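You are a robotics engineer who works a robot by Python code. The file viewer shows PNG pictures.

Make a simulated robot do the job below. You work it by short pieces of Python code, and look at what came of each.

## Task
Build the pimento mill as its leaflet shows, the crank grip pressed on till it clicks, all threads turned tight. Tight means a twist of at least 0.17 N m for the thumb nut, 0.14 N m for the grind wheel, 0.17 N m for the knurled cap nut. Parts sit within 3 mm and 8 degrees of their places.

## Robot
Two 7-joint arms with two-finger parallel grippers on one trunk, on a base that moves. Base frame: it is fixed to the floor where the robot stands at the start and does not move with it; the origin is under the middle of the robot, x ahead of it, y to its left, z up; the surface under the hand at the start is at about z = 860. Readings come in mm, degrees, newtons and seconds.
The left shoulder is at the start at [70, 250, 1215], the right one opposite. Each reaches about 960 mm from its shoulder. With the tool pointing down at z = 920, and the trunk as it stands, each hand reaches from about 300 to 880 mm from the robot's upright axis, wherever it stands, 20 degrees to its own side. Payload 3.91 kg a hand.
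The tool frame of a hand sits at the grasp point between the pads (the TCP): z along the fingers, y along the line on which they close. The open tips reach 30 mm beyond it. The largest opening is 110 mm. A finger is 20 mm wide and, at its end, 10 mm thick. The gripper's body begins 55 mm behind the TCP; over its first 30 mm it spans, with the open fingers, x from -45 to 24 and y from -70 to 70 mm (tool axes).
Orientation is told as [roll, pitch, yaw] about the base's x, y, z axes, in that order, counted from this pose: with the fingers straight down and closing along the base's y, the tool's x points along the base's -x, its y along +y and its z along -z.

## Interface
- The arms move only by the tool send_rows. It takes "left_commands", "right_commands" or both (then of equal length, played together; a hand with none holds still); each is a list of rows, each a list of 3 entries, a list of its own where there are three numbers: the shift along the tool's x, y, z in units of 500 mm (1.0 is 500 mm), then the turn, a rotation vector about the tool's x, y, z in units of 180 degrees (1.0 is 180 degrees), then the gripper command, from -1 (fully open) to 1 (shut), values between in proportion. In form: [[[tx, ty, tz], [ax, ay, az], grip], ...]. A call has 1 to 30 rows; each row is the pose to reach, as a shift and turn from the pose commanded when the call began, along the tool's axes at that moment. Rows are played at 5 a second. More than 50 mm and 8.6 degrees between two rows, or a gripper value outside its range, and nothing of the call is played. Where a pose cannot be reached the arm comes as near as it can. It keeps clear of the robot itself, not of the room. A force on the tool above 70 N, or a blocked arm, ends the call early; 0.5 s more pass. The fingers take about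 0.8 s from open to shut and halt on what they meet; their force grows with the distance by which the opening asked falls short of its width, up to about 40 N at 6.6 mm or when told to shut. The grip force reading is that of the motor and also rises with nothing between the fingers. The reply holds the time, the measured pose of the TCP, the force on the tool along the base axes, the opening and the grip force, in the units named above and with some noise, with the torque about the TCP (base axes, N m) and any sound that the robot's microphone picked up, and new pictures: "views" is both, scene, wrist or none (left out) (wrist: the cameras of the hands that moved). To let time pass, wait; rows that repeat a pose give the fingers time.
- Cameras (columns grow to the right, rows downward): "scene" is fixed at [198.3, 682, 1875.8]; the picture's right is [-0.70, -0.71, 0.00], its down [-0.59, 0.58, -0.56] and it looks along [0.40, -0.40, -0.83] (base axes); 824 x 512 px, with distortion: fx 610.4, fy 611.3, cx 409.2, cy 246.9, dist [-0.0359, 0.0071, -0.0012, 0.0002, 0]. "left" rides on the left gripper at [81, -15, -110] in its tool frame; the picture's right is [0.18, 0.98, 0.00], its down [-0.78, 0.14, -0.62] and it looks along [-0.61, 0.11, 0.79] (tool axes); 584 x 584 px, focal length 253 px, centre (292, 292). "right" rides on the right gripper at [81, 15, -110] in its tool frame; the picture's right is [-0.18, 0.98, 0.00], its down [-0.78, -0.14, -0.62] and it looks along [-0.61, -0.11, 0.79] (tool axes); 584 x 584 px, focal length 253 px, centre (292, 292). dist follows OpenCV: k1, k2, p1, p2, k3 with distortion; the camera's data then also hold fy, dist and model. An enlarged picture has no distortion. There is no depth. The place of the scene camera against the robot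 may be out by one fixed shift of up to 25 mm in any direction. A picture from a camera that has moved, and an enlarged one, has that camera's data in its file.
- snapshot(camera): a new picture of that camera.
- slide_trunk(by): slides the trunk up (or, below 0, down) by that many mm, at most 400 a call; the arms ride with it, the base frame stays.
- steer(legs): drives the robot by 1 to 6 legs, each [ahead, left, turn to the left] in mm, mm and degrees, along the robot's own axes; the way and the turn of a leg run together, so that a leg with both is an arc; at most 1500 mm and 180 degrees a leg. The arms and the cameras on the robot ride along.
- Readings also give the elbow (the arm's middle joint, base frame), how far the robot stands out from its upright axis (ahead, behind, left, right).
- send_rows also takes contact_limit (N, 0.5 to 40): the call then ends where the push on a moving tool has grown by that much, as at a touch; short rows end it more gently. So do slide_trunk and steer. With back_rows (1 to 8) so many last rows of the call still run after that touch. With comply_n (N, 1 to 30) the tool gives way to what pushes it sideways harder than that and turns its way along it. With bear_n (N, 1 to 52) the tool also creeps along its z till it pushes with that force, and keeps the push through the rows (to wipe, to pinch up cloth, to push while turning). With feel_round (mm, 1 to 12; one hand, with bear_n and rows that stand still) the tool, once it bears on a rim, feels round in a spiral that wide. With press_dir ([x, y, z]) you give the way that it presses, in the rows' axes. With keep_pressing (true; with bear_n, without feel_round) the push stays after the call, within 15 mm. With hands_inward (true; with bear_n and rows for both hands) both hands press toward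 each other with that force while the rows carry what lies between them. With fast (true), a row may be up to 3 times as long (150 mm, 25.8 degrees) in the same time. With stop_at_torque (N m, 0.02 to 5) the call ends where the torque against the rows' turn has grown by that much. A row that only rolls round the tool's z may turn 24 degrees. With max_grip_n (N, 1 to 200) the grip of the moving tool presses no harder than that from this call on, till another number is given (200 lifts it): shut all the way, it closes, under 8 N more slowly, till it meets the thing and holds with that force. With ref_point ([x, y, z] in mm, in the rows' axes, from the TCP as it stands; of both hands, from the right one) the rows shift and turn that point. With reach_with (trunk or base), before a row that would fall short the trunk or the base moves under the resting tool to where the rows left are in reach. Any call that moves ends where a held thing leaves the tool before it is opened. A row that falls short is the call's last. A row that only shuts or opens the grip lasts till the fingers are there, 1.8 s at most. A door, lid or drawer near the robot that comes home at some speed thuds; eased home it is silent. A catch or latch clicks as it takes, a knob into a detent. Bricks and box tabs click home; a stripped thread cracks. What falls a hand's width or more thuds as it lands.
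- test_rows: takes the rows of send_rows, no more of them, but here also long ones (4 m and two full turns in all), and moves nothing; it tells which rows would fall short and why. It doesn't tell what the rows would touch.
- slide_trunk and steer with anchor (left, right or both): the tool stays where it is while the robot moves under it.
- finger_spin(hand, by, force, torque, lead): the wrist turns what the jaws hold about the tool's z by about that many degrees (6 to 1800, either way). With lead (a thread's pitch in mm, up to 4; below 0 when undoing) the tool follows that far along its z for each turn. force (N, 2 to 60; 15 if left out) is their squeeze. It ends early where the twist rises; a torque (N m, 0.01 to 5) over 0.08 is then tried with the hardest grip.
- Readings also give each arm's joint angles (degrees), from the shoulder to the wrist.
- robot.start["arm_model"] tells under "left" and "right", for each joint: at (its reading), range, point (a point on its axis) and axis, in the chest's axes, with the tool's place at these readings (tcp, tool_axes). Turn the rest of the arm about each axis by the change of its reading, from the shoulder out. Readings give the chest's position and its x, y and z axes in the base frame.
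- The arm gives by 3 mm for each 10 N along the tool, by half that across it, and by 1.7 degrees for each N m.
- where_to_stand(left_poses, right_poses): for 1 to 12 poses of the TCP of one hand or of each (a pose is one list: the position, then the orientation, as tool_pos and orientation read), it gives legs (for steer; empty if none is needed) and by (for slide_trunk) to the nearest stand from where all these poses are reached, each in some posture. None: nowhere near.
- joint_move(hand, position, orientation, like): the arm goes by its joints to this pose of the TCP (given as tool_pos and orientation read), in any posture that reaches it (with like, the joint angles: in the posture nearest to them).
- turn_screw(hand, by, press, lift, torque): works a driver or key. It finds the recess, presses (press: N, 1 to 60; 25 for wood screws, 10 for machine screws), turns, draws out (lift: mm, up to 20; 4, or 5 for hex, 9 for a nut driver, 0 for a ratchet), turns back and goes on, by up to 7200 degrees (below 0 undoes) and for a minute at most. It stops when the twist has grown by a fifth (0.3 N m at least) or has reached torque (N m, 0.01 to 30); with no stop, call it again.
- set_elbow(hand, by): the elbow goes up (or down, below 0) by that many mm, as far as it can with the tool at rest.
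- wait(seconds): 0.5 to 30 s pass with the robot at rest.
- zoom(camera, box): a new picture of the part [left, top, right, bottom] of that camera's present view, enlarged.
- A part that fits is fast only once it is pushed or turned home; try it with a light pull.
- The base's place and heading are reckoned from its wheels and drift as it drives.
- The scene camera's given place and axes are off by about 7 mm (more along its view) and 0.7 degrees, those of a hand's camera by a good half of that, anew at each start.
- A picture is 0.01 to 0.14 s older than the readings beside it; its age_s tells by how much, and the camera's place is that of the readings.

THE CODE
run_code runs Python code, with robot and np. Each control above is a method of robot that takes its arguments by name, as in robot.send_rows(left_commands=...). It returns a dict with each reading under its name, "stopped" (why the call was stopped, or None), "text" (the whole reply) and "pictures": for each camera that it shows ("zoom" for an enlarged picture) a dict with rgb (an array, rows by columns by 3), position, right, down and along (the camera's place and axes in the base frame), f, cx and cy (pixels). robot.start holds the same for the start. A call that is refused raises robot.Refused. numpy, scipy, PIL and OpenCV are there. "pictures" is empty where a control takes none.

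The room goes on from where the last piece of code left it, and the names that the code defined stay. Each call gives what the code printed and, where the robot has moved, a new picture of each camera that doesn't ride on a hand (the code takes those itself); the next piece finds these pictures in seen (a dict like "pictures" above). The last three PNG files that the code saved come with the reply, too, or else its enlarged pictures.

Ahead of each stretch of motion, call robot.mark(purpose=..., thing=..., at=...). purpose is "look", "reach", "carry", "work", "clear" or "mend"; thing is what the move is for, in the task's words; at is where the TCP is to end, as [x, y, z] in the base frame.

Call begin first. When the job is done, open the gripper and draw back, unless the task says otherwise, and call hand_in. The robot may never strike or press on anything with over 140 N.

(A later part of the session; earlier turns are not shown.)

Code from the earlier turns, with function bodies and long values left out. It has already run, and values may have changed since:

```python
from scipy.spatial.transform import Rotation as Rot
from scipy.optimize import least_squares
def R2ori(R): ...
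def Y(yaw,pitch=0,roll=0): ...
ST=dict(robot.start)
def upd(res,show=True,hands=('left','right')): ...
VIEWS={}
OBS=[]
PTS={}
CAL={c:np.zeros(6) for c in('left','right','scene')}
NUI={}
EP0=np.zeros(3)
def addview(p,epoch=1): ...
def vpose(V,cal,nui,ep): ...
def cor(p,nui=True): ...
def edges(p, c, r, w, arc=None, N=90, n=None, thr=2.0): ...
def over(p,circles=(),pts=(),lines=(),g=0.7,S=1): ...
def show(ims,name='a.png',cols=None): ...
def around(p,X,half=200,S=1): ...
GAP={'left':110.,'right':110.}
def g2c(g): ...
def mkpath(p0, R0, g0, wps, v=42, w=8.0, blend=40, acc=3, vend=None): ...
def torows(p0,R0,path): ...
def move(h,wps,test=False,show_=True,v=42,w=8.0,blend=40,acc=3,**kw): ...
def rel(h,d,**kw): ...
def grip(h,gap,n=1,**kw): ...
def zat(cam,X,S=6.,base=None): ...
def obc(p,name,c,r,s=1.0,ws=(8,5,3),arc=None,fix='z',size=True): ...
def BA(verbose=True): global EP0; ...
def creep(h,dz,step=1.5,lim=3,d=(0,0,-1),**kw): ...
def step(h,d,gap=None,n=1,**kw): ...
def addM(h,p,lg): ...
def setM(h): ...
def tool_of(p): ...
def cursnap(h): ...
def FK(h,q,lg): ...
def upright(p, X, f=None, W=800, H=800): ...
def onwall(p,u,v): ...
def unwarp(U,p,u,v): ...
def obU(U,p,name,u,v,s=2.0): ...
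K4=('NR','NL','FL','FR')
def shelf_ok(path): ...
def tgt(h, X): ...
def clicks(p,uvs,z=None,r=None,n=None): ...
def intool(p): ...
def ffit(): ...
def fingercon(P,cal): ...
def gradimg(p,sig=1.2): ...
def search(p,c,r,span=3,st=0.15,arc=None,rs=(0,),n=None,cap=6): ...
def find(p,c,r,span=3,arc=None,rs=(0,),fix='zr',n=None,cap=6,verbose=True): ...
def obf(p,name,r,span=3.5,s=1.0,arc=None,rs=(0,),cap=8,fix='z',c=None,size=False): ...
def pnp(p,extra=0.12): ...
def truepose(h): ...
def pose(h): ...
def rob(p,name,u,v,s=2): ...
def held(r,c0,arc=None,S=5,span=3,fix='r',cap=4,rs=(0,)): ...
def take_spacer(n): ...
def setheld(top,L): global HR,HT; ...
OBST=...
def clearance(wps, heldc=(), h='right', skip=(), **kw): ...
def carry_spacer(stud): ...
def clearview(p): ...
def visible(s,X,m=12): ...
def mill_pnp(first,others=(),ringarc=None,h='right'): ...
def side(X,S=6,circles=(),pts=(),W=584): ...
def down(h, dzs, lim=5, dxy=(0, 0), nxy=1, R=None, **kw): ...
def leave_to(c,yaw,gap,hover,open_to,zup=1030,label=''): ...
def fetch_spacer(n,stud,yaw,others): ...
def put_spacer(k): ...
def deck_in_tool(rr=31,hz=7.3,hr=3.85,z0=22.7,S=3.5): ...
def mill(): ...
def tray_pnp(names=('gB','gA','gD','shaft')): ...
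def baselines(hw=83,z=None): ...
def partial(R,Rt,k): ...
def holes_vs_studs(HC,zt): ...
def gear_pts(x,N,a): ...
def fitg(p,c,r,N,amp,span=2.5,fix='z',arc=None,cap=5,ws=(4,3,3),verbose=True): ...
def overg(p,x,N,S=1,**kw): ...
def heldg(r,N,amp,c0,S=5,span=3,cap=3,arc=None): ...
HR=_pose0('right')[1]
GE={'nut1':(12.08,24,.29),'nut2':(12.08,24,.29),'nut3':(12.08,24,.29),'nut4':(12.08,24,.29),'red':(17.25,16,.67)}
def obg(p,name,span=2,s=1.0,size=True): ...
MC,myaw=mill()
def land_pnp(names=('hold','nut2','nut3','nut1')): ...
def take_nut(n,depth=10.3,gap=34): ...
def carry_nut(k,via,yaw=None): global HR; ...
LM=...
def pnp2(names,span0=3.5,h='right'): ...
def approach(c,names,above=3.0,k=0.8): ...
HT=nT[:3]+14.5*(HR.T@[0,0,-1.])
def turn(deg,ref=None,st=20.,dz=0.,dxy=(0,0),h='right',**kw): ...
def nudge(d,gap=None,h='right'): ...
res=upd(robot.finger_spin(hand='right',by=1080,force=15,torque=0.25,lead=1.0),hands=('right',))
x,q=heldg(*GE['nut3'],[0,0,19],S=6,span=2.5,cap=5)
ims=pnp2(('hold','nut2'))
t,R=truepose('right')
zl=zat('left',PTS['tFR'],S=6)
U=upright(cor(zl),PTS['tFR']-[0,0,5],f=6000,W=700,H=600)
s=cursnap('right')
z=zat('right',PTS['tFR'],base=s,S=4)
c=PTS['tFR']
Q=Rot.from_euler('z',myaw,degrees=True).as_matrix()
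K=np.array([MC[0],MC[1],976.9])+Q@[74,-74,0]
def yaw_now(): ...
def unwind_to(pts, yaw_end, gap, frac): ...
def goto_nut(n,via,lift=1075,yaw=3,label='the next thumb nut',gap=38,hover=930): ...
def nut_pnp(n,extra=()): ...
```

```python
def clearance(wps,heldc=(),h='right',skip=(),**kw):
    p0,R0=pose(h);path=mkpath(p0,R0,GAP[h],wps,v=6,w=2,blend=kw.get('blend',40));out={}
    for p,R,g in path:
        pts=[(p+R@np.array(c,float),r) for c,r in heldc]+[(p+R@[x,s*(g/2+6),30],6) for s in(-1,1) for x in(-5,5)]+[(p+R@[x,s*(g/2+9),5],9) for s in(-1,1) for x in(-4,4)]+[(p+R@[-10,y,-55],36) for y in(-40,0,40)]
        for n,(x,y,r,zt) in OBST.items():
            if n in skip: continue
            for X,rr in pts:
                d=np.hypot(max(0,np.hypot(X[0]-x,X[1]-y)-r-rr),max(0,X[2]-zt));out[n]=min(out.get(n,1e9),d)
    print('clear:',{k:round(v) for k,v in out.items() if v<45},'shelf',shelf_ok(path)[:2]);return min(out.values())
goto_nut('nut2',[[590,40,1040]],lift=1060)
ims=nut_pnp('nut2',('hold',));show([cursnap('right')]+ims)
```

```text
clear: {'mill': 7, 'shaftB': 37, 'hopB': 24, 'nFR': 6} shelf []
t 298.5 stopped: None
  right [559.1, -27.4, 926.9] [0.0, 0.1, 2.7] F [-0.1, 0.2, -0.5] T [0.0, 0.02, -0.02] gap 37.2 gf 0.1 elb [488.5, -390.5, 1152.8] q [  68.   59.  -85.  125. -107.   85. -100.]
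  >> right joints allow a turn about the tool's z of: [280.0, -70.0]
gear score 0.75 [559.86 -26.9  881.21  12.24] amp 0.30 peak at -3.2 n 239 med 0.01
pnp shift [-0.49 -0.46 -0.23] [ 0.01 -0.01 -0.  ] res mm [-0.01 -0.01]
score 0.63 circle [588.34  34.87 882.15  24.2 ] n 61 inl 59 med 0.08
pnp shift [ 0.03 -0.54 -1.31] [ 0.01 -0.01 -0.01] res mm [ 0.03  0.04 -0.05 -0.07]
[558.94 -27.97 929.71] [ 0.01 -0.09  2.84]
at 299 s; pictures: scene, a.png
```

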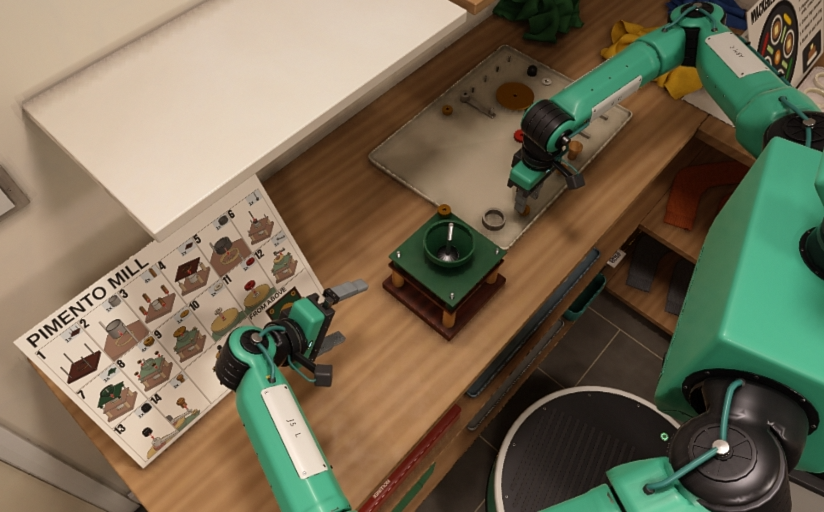

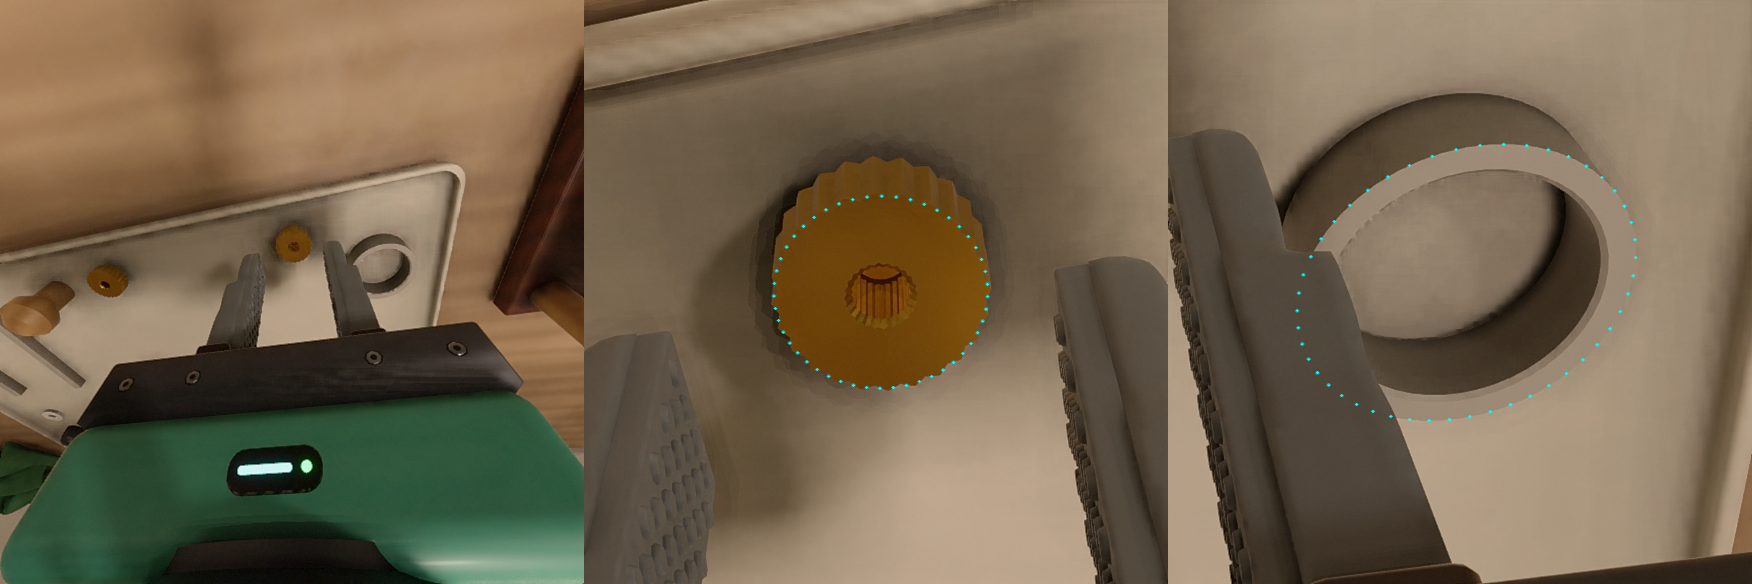

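```python
PRI=[1.3,0.08]
def pnp(p,extra=0.12):
    k=addview(p);V=VIEWS[k];O=[o for o in OBS if o[0]==k]
    def f(n,det=False):
        o,R=vpose(V,CAL[V['cam']],n,EP0);r=[]
        for _,m,x,y,s in O:
            X=R.T@(PTS[m]-o);e=np.array([X[0]/X[2]-x,X[1]/X[2]-y]);r+=list(e*X[2] if det else e/np.hypot(s,extra/X[2]))
        return np.array(r) if det else np.concatenate([r,V['R']@n[:3]/[PRI[0],PRI[0],1.3],V['R']@n[3:]/[.08,.08,PRI[1]]])
    s=least_squares(f,np.zeros(6),loss='soft_l1',f_scale=2);NUI[k]=s.x;print('pnp shift',V['R']@s.x[:3],V['R']@s.x[3:],'res mm',f(s.x,True))
def mpnp(names,span0=4):
    PRI[:]=[2.2,0.6]
    try: return pnp2(names,span0)
    finally: PRI[:]=[1.3,0.08]
def carry_nut(k,via,yaw=None,hov=29):
    global HR
    p0,R0_=pose('right');c=PTS['t'+k]
    if yaw is not None: HR=Rot.from_euler('z',yaw-R2ori(HR)[2],degrees=True).as_matrix()@HR
    T=c+[0,0,hov]-HR@HT
    robot.mark(purpose='carry',thing='a thumb nut, onto its stud',at=(c-HR@HT).round(0).tolist())
    wps=[(p0+[0,0,60],R0_)]+[(v_,HR) for v_ in via]+[(T+[0,0,12],HR),(T,)]
    assert clearance(wps,[(HT,12.5)],blend=35)>7
    move('right',wps,blend=35)
nT,q=take_nut('nut2');setheld(nT,14.5);im=overg(q,nT,24)
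carry_nut('NL',[[500,70,1050],[478,200,1064]])
s=cursnap('right');ims=mpnp(('tNR','tNL'));t,R=truepose('right');print('tip',t+R@HT,PTS['tNL'],R2ori(R))
z=zat('right',PTS['hrimB'],base=s,S=3)
show([im,s]+ims+[over(cor(z),[[*PTS['hrimB'],45]]),side(PTS['tNL']+[0,0,15])])
```

```text
t 299.6 stopped: None
  right [559.7, -26.9, 897.6] [0.0, 0.2, 2.7] F [-0.6, 0.3, 0.2] T [-0.01, -0.01, 0.0] gap 34.2 gf 0.1 elb [486.6, -391.3, 1143.9] q [  66.   58.  -86.  123. -110.   83. -100.]
  >> right joints allow a turn about the tool's z of: [280.0, -70.0]
t 301.0 stopped: None
  right [559.6, -26.8, 898.7] [0.5, -0.2, 2.9] F [0.2, 0.6, 0.1] T [-0.02, 0.0, 0.0] gap 23.7 gf 37.5 elb [486.6, -391.3, 1143.9] q [  66.   59.  -86.  123. -110.   82. -100.]
  >> right joints allow a turn about the tool's z of: [280.0, -70.0]
gear score 0.87 [ 0.18  0.03 19.19 12.08] amp 0.30 peak at 5.9 n 239 med 0.47
held tip [ 0.23 -0.08 33.69] [ 0.45 -0.2   2.88]
clear: {'tNR': 37, 'tNL': 29, 'mill': 39, 'shaftB': 43, 'hopB': 19} shelf []
t 304.5 stopped: None
  right [487.2, 278.8, 1045.6] [0.0, -0.1, 2.9] F [0.2, -0.6, 0.0] T [0.02, 0.01, -0.02] gap 23.7 gf 37.6 elb [590.4, -77.8, 1182.1] q [ 83.  12. -82. 105. -96.  98. -73.]
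  >> right joints allow a turn about the tool's z of: [250.0, -90.0]
score 0.80 circle [495.8  152.05 987.25   2.  ] n 89 inl 87 med 0.11
pnp shift [ 0.11  0.67 -0.17] [0.  0.  0.1] res mm [ 0. -0.]
score 0.95 circle [489.16 277.03 987.33   1.99] n 89 inl 83 med 0.11
pnp shift [ 0.07  0.57 -0.23] [0.   0.   0.13] res mm [ 0.01 -0.   -0.   -0.  ]
tip [ 487.48  278.9  1013.33] [489.09 276.97 987.33] [ 0.   -0.18  3.03]
at 305 s; pictures: scene, a.png
```

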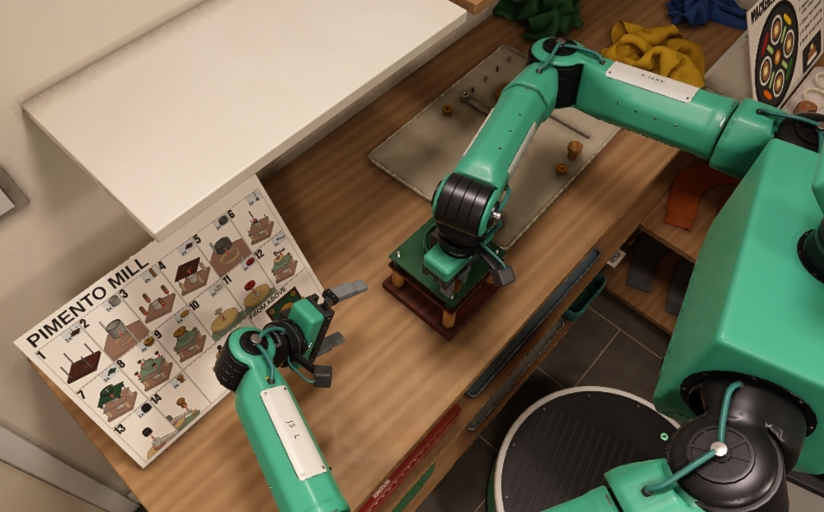

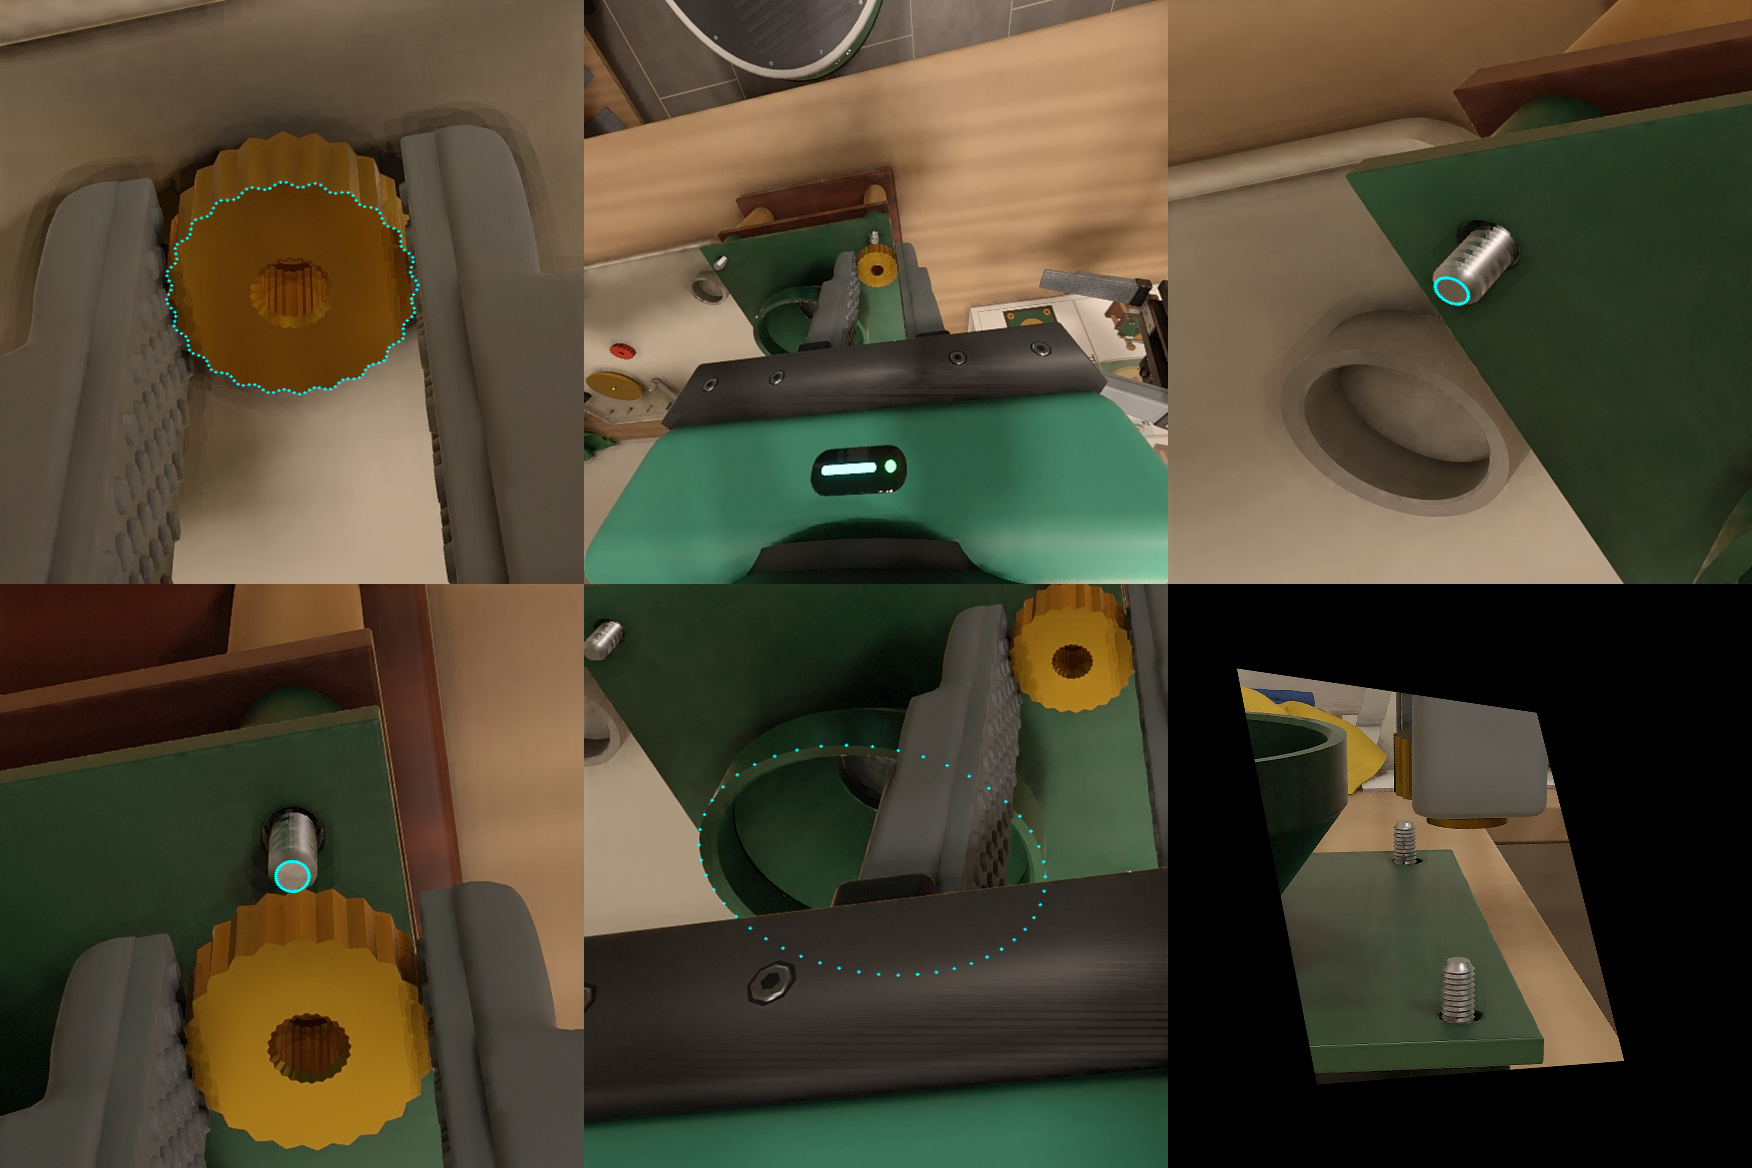

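```python
LM['holdM']=LM['hold']
def reg_hold():
    s=cursnap('right')
    if not visible(s,PTS['hold'],15): print('holder not visible');return
    z=zat('right',PTS['hold'],base=s,S=5);x=find(cor(z),PTS['hold'],24,span=3,cap=4,fix='z');PTS['holdM']=x[:3].copy();print('holder in mill frame',x[:3]-PTS['hold'])
def approach(c,names,above=3.0,k=0.8):
    t,R=truepose('right');e=np.array(c)+[0,0,above]-(t+R@HT);e[:2]*=k
    move('right',[(t+e*[1,1,0.6],R),(t+e,R)],v=12,acc=2,blend=6)
    mpnp(names);t,R=truepose('right');e=np.array(c)-(t+R@HT);print('to go',e,R2ori(R));return e
def seat_nut(k,names,key='nut3'):
    global nT
    e=approach(PTS['t'+k],names)
    assert np.linalg.norm(e[:2])<2
    res=down('right',[(1,1),(-e[2]+9,1.5)],lim=3,dxy=e[:2]*0.8)
    mpnp(names);t,R=truepose('right');d=t+R@HT-PTS['t'+k];print('nut bottom - tip',d,R2ori(R))
    nT,q=heldg(*GE[key],nT[:3],S=6,span=1,cap=5);return d,overg(q,nT,24)
def start_thread(k,deg=230):
    global nT
    robot.mark(purpose='work',thing='the thumb nut, screwed down tight',at=[*PTS['t'+k][:2].round(0),1011])
    res=turn(deg,ref=[nT[0],nT[1],0],bear_n=4,stop_at_torque=0.15,st=22)
    nT,q=heldg(*GE['nut3'],nT[:3],S=6,span=1.5,cap=5);return overg(q,nT,24)
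reg_hold()
d,im=seat_nut('NL',('tNR','holdM'));ims=[im,side(PTS['tNL'])]
if d[2]<-3.5: ims+=[start_thread('NL'),side(PTS['tNL'])]
show(ims)
```

```text
score 0.86 circle [588.37  34.78 882.15  24.  ] n 87 inl 86 med 0.09
holder in mill frame [0.41 0.43 0.  ]
t 305.8 stopped: None
  right [489.2, 275.9, 1022.9] [0.0, -0.1, 2.9] F [-0.3, -0.8, -1.3] T [-0.02, 0.02, -0.01] gap 23.7 gf 36.8 elb [587.8, -79.9, 1174.4] q [ 81.  12. -84. 106. -98.  96. -73.]
  >> right joints allow a turn about the tool's z of: [250.0, -90.0]
score 0.79 circle [496.65 150.45 987.25   2.02] n 89 inl 86 med 0.08
pnp shift [-0.44  1.76 -0.64] [0.01 0.01 0.11] res mm [ 0.01 -0.01]
score 0.69 circle [588.05  34.85 882.15  24.07] n 66 inl 63 med 0.09
pnp shift [-0.7   1.79 -0.55] [-0.   -0.01  0.18] res mm [ 0.02 -0.03 -0.03  0.07]
to go [ 0.56 -0.5  -5.48] [ 0.05 -0.12  2.99]
t 307.8 stopped: stopped in row 8 (right hand): the force on the tool changed by as much as was asked; the commanded pose now lies on the row's line, as far along as the tool got
  right [489.2, 276.6, 1014.9] [0.2, 0.0, 2.7] F [-1.5, 2.9, -0.5] T [0.11, 0.04, 0.01] gap 23.7 gf 37.7 elb [586.5, -83.7, 1170.9] q [ 81.  12. -84. 106. -98.  96. -74.]
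  >> right joints allow a turn about the tool's z of: [250.0, -90.0]
  >> stopped in row 8 (right hand): the force on the tool changed by as much as was asked; the commanded pose now lies on the row's line, as far along as the tool got
score 0.64 circle [497.53 151.78 987.25   2.  ] n 88 inl 84 med 0.18
pnp shift [-0.97  0.83 -0.5 ] [ 0.01  0.01 -0.07] res mm [ 0.   -0.01]
score 0.61 circle [587.63  35.51 882.15  24.04] n 61 inl 58 med 0.07
pnp shift [-1.33  1.26 -0.29] [-0.06 -0.04 -0.04] res mm [ 0.05 -0.1  -0.12  0.26]
nut bottom - tip [-0.57  0.73 -3.37] [ 0.24 -0.14  2.83]
gear score 0.91 [ 0.46  0.1  18.72 12.08] amp 0.30 peak at 5.9 n 239 med 0.03
at 308 s; pictures: scene, a.png
```

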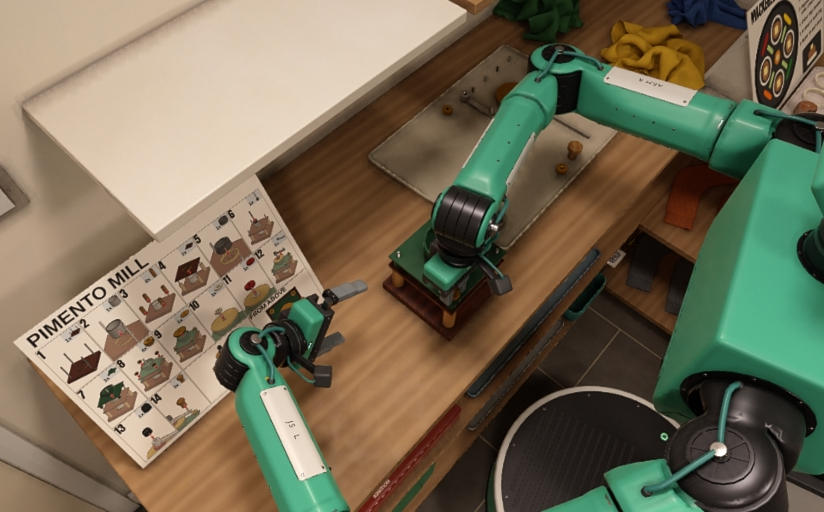

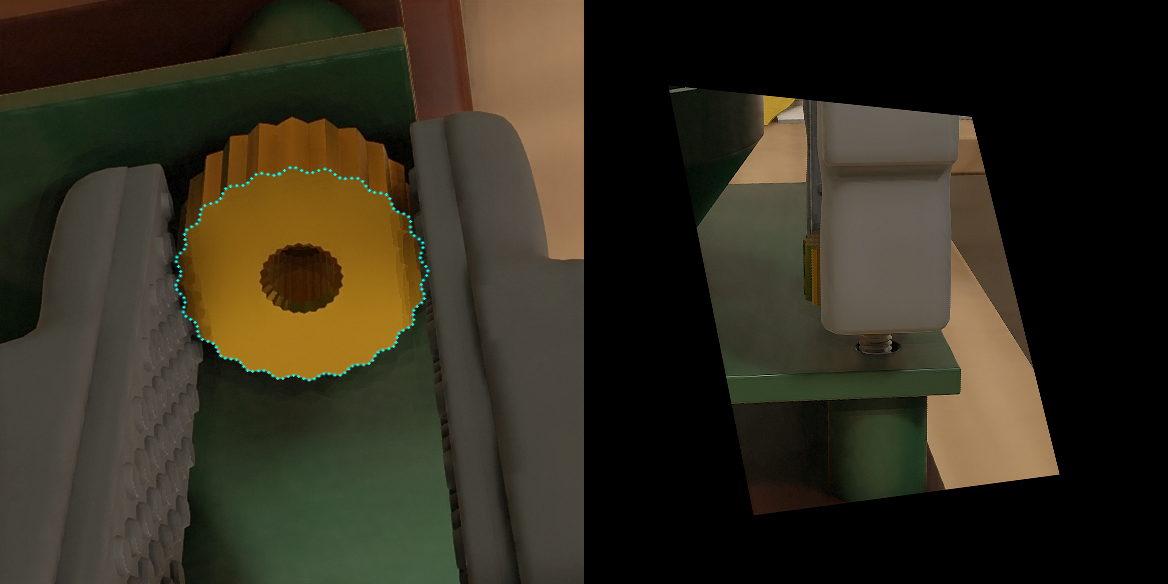

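```python
def start_thread(k,deg=230,key='nut3',label='the thumb nut, screwed down tight',zend=1011):
    global nT
    robot.mark(purpose='work',thing=label,at=[*PTS[k][:2].round(0),zend])
    t,R=pose('right');F=np.array(ST['right_ft_force']);F[2]=0;d=R.T@F*0.2*(np.linalg.norm(F)>1.5)
    res=turn(deg,ref=[nT[0],nT[1],0],dxy=d[:2],bear_n=4,stop_at_torque=0.15,st=22)
    nT,q=heldg(*GE[key],nT[:3],S=6,span=1.5,cap=5);print(pose('right')[0]);return overg(q,nT,GE[key][1])
def spin(by=1800,torque=0.25,lead=1.0,key='nut3',force=15):
    global nT
    res=upd(robot.finger_spin(hand='right',by=by,force=force,torque=torque,lead=lead),hands=('right',));GAP['right']=res['right_finger_gap']
    nT,q=heldg(*GE[key],[0,0,nT[2]],S=6 if key!='red' else 5,span=2.5,cap=5);print(pose('right')[0]);return res,overg(q,nT,GE[key][1])
ims=[start_thread('tNL'),side(PTS['tNL'])];show(ims)
```

```text
t 310.5 stopped: None
  right [489.5, 277.3, 1012.6] [-0.1, 0.2, 132.6] F [-0.9, -2.7, 2.7] T [0.07, -0.14, 0.04] gap 23.7 gf 37.2 elb [563.8, -63.9, 1087.3] q [  68.    9.  -71.  105. -109.  110.  153.]
  >> right joints allow a turn about the tool's z of: [20.0, -320.0]
gear score 0.99 [ 0.66  0.11 18.47 12.08] amp 0.30 peak at 5.8 n 239 med 0.02
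[ 489.55  277.32 1015.29]
at 311 s; pictures: scene, a.png
```

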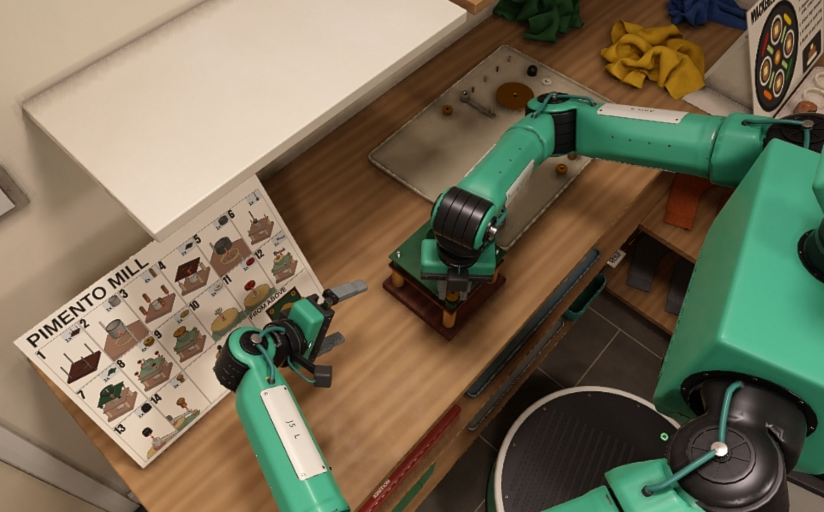

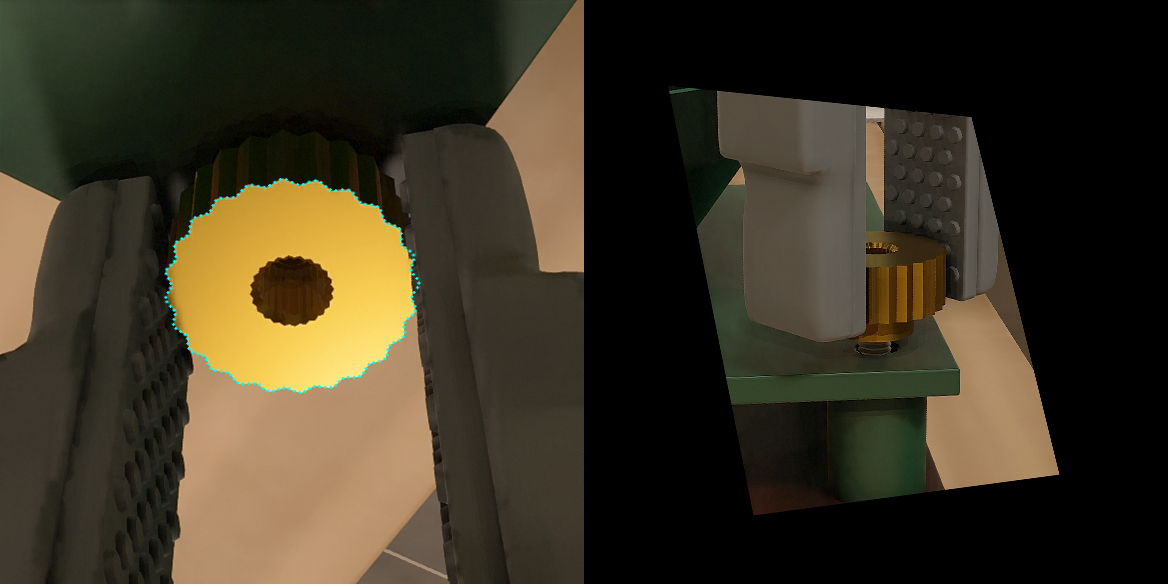

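```python
def ease(ztop=19.3,gap=31):
    t,R=pose('right');F=R.T@np.array(ST['right_ft_force'])
    d=np.array([nT[0]*0.8+0.12*F[0],nT[1]*0.8+0.12*F[1],-(ztop-nT[2])-0.8]);print('ease',d);nudge(d,gap=gap)
def spin_tight(**kw):
    for i in range(3):
        res,im=spin(**kw)
        if res['stopped'] or np.hypot(nT[0],nT[1])>2.2: break
    return res,im
ease()
res,im=spin_tight()
show([im,side(PTS['tNL']),cursnap('right')])
```

```text
ease [ 0.7   0.39 -1.63]
t 311.1 stopped: None
  right [488.6, 275.0, 1014.8] [-0.5, 0.2, 133.0] F [0.0, 0.6, 0.8] T [0.01, -0.01, 0.0] gap 30.5 gf 0.0 elb [565.3, -71.0, 1095.3] q [  69.   10.  -72.  106. -108.  108.  154.]
  >> right joints allow a turn about the tool's z of: [20.0, -320.0]
t 369.7 stopped: None
  right [490.0, 277.2, 1013.5] [0.0, 0.0, 132.3] F [-0.7, 0.4, 0.1] T [-0.01, 0.0, -0.03] gap 37.5 gf 0.0 elb [581.3, -75.9, 1136.4] q [  75.   11.  -79.  105. -102.  101.  156.]
  >> fingers rolled: 900.0
  >> strokes: 6
gear score 1.00 [ 0.44  0.54 20.69 12.08] amp 0.31 peak at -5.0 n 239 med 0.01
[ 489.97  277.79 1015.8 ]
t 413.8 stopped: the twist at the wrist rose to the torque asked for
  right [488.9, 277.8, 1011.4] [0.5, 0.4, 170.6] F [0.5, 0.3, -0.4] T [0.0, 0.0, 0.01] gap 37.4 gf 0.0 elb [584.6, -75.8, 1155.6] q [  78.   11.  -82.  105. -100.   99.  118.]
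  >> fingers rolled: 500.0
  >> strokes: 5
  >> stopped: the twist at the wrist rose to the torque asked for
gear score 0.98 [-0.25  0.78 20.97 12.08] amp 0.30 peak at 7.0 n 239 med 0.49
[ 489.04  278.13 1013.59]
at 414 s; pictures: scene, a.png
```

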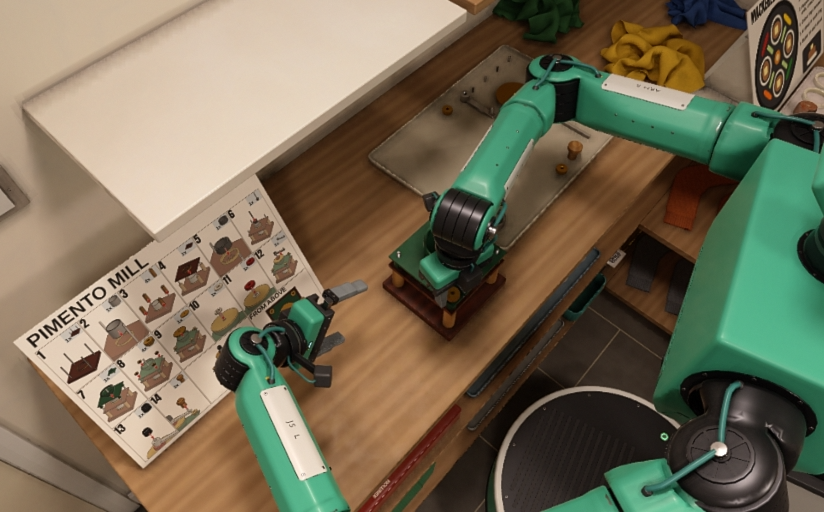

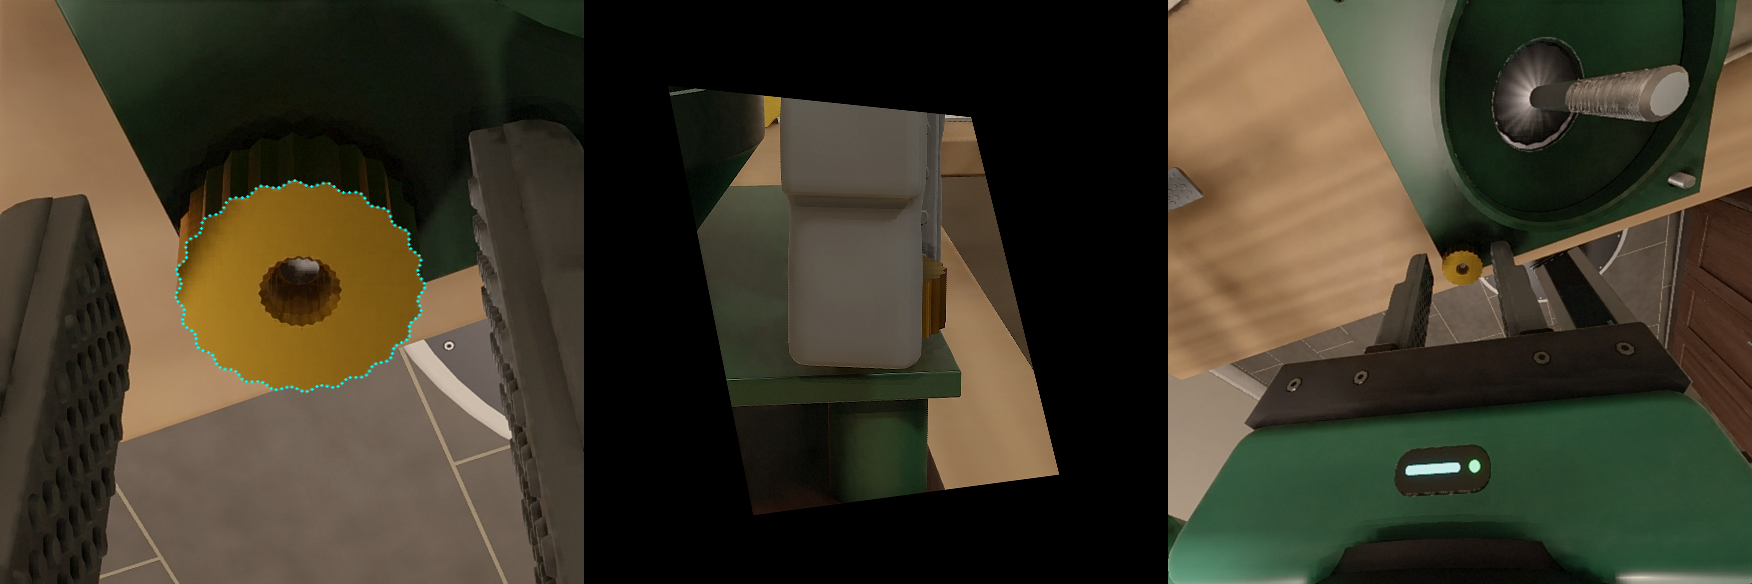

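```python
OBST.pop('tNL');OBST['nNL']=(*PTS['tNL'][:2],12.5,992)
goto_nut('nut1',[[485,120,1066],[530,-60,1020]],lift=1066,yaw=-25,gap=34,hover=945)
ims=nut_pnp('nut1',('red',));U=side(PTS['tNL']);show([cursnap('right')]+ims[:1]+[U,side(PTS['tFR'])])
```

```text
clear: {'grip': 13, 'mill': 8, 'burr': 44, 'shaftB': 42, 'hopB': 17, 'nNL': 6} shelf []
t 419.4 stopped: None
  right [572.9, -174.7, 941.9] [0.2, 0.2, -25.3] F [0.8, -0.2, 0.2] T [-0.01, -0.01, -0.01] gap 34.4 gf 0.0 elb [384.6, -486.7, 1205.5] q [  67.   81.  -83.  125. -102.   79.  -93.]
  >> right joints allow a turn about the tool's z of: [260.0, -80.0]
gear score 0.97 [ 571.5  -173.24  881.2    12.09] amp 0.30 peak at -2.5 n 239 med 0.04
pnp shift [0.98 0.11 0.33] [ 0.   -0.01  0.  ] res mm [0.01 0.01]
not visible red
[ 573.63 -174.58  943.41] [  0.22   0.19 -25.09]
at 419 s; pictures: scene, a.png
```

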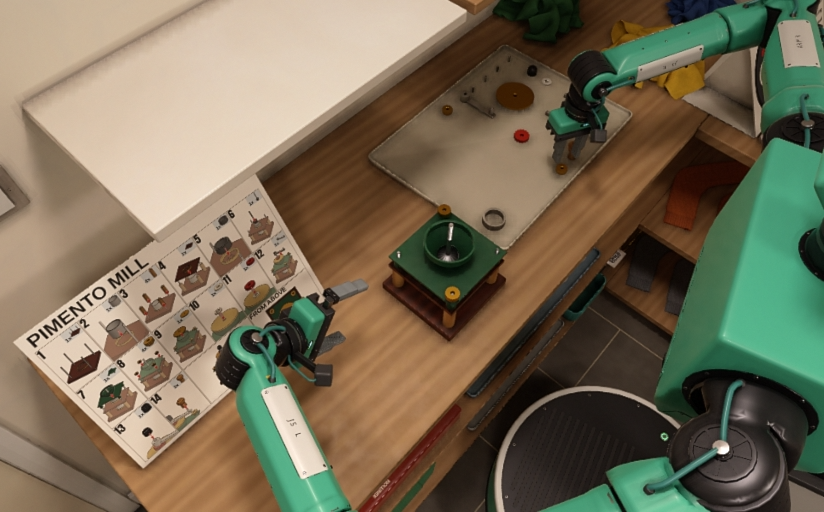

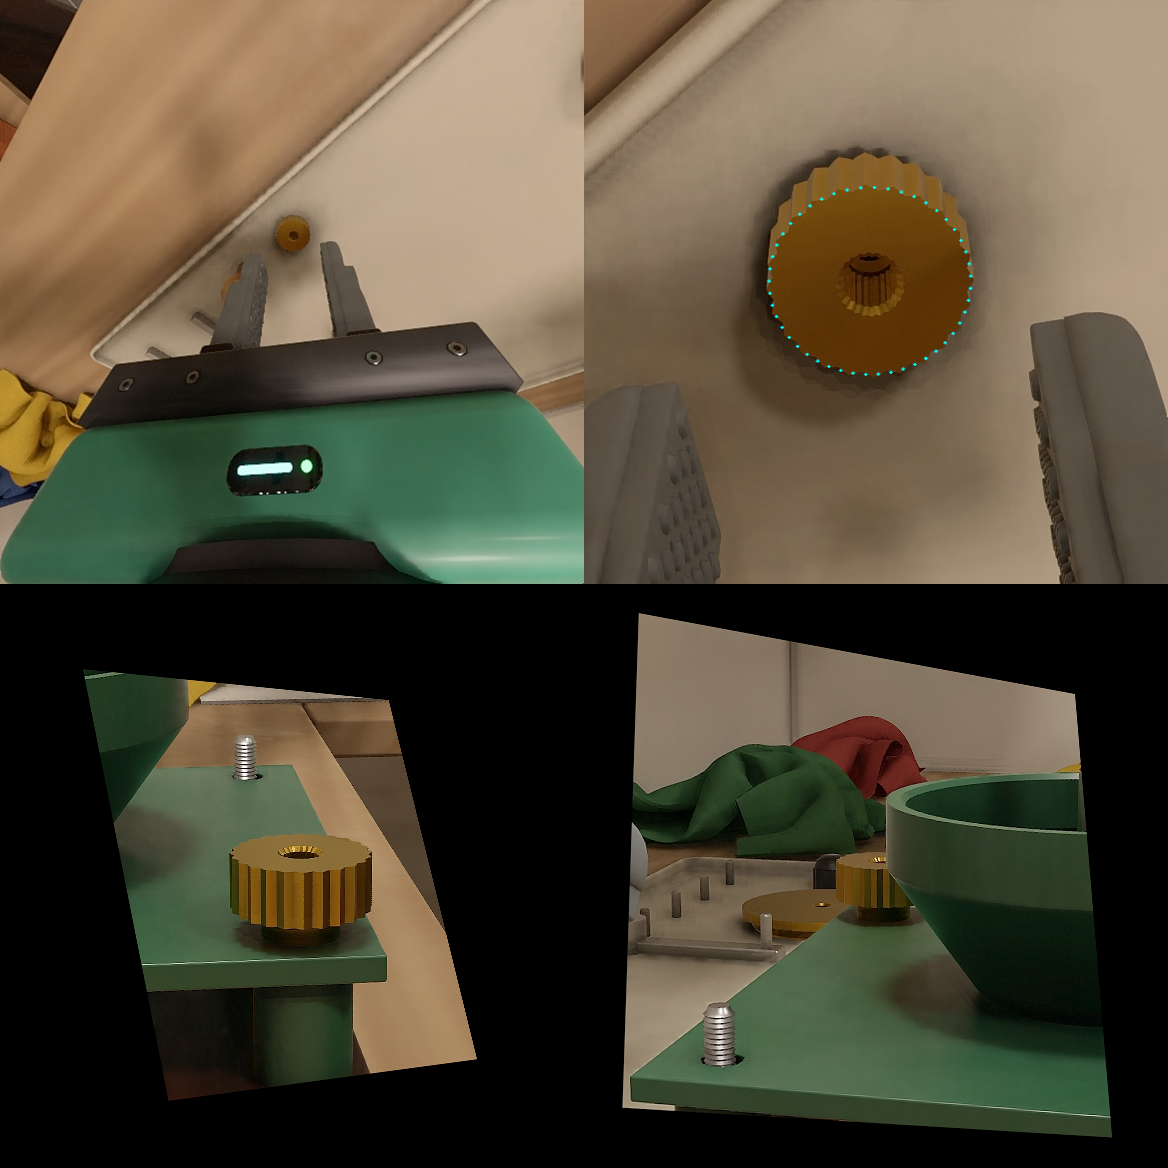

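```python
for k in K4: PTS['n'+k]=np.array([*PTS['t'+k][:2],991.6]);GE['n'+k]=GE['nut3']
nT,q=take_nut('nut1',gap=32);setheld(nT,14.5);im=overg(q,nT,24)
carry_nut('NR',[[505,60,1045]],yaw=3)
s=cursnap('right');ims=mpnp(('nNL','tNR','hrimB'));t,R=truepose('right');print('tip',t+R@HT,PTS['tNR'],R2ori(R))
z=zat('right',PTS['nNL'],base=s);print(fitg(cor(z),PTS['nNL'],12.08,24,.3,span=1,fix='r'))
show([im,s]+ims+[side(PTS['tNR']+[0,0,15])])
```

```text
t 420.7 stopped: None
  right [573.1, -171.4, 898.7] [0.6, 0.2, -24.9] F [-0.3, -0.9, 0.7] T [0.0, -0.02, 0.01] gap 32.1 gf 0.1 elb [387.8, -479.6, 1192.6] q [  63.   80.  -85.  123. -106.   74.  -92.]
  >> right joints allow a turn about the tool's z of: [260.0, -80.0]
t 421.3 stopped: None
  right [572.7, -171.4, 898.8] [0.6, 0.2, -24.9] F [0.5, 0.1, -0.7] T [0.0, 0.0, -0.01] gap 24.1 gf 38.5 elb [387.8, -479.6, 1192.6] q [  63.   80.  -85.  123. -106.   74.  -92.]
  >> right joints allow a turn about the tool's z of: [260.0, -80.0]
gear score 0.80 [ 0.97 -0.14 18.39 12.08] amp 0.28 peak at -7.0 n 239 med 0.98
held tip [ 0.91 -0.27 32.89] [  0.53   0.23 -24.89]
clear: {'grip': 15, 'tNR': 29, 'mill': 39, 'shaftB': 42, 'hopB': 23} shelf []
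t 424.9 stopped: None
  right [498.6, 153.3, 1045.7] [-0.1, 0.1, 2.8] F [0.5, -0.8, 0.0] T [0.02, 0.01, 0.01] gap 24.1 gf 38.4 elb [588.8, -205.4, 1191.0] q [ 82.  30. -81. 121. -93.  98. -75.]
  >> right joints allow a turn about the tool's z of: [250.0, -90.0]
gear score 0.99 [488.35 276.75 991.6   12.06] amp 0.30 peak at -1.4 n 239 med 0.01
pnp shift [0.55 0.2  0.13] [ 0.   -0.   -0.06] res mm [0. 0.]
score 0.97 circle [495.43 153.84 987.25   1.99] n 89 inl 89 med 0.06
pnp shift [ 0.59 -0.84  1.16] [ 0.   -0.01  0.19] res mm [ 0.02 -0.   -0.02  0.02]
score 0.56 circle [ 553.44  218.59 1018.87   44.57] n 50 inl 41 med 0.39
pnp shift [ 0.5  -0.88  1.34] [ 0.   -0.01  0.15] res mm [-0.01 -0.09  0.07 -0.   -0.18  0.33]
tip [ 498.49  153.94 1014.64] [496.03 153.04 987.25] [-0.03  0.15  2.97]
gear score 0.98 [488.72 276.26 992.67  12.08] amp 0.30 peak at -1.3 n 239 med 0.03
[488.72 276.26 992.67  12.08   0.26  -0.15]
at 425 s; pictures: scene, a.png
```

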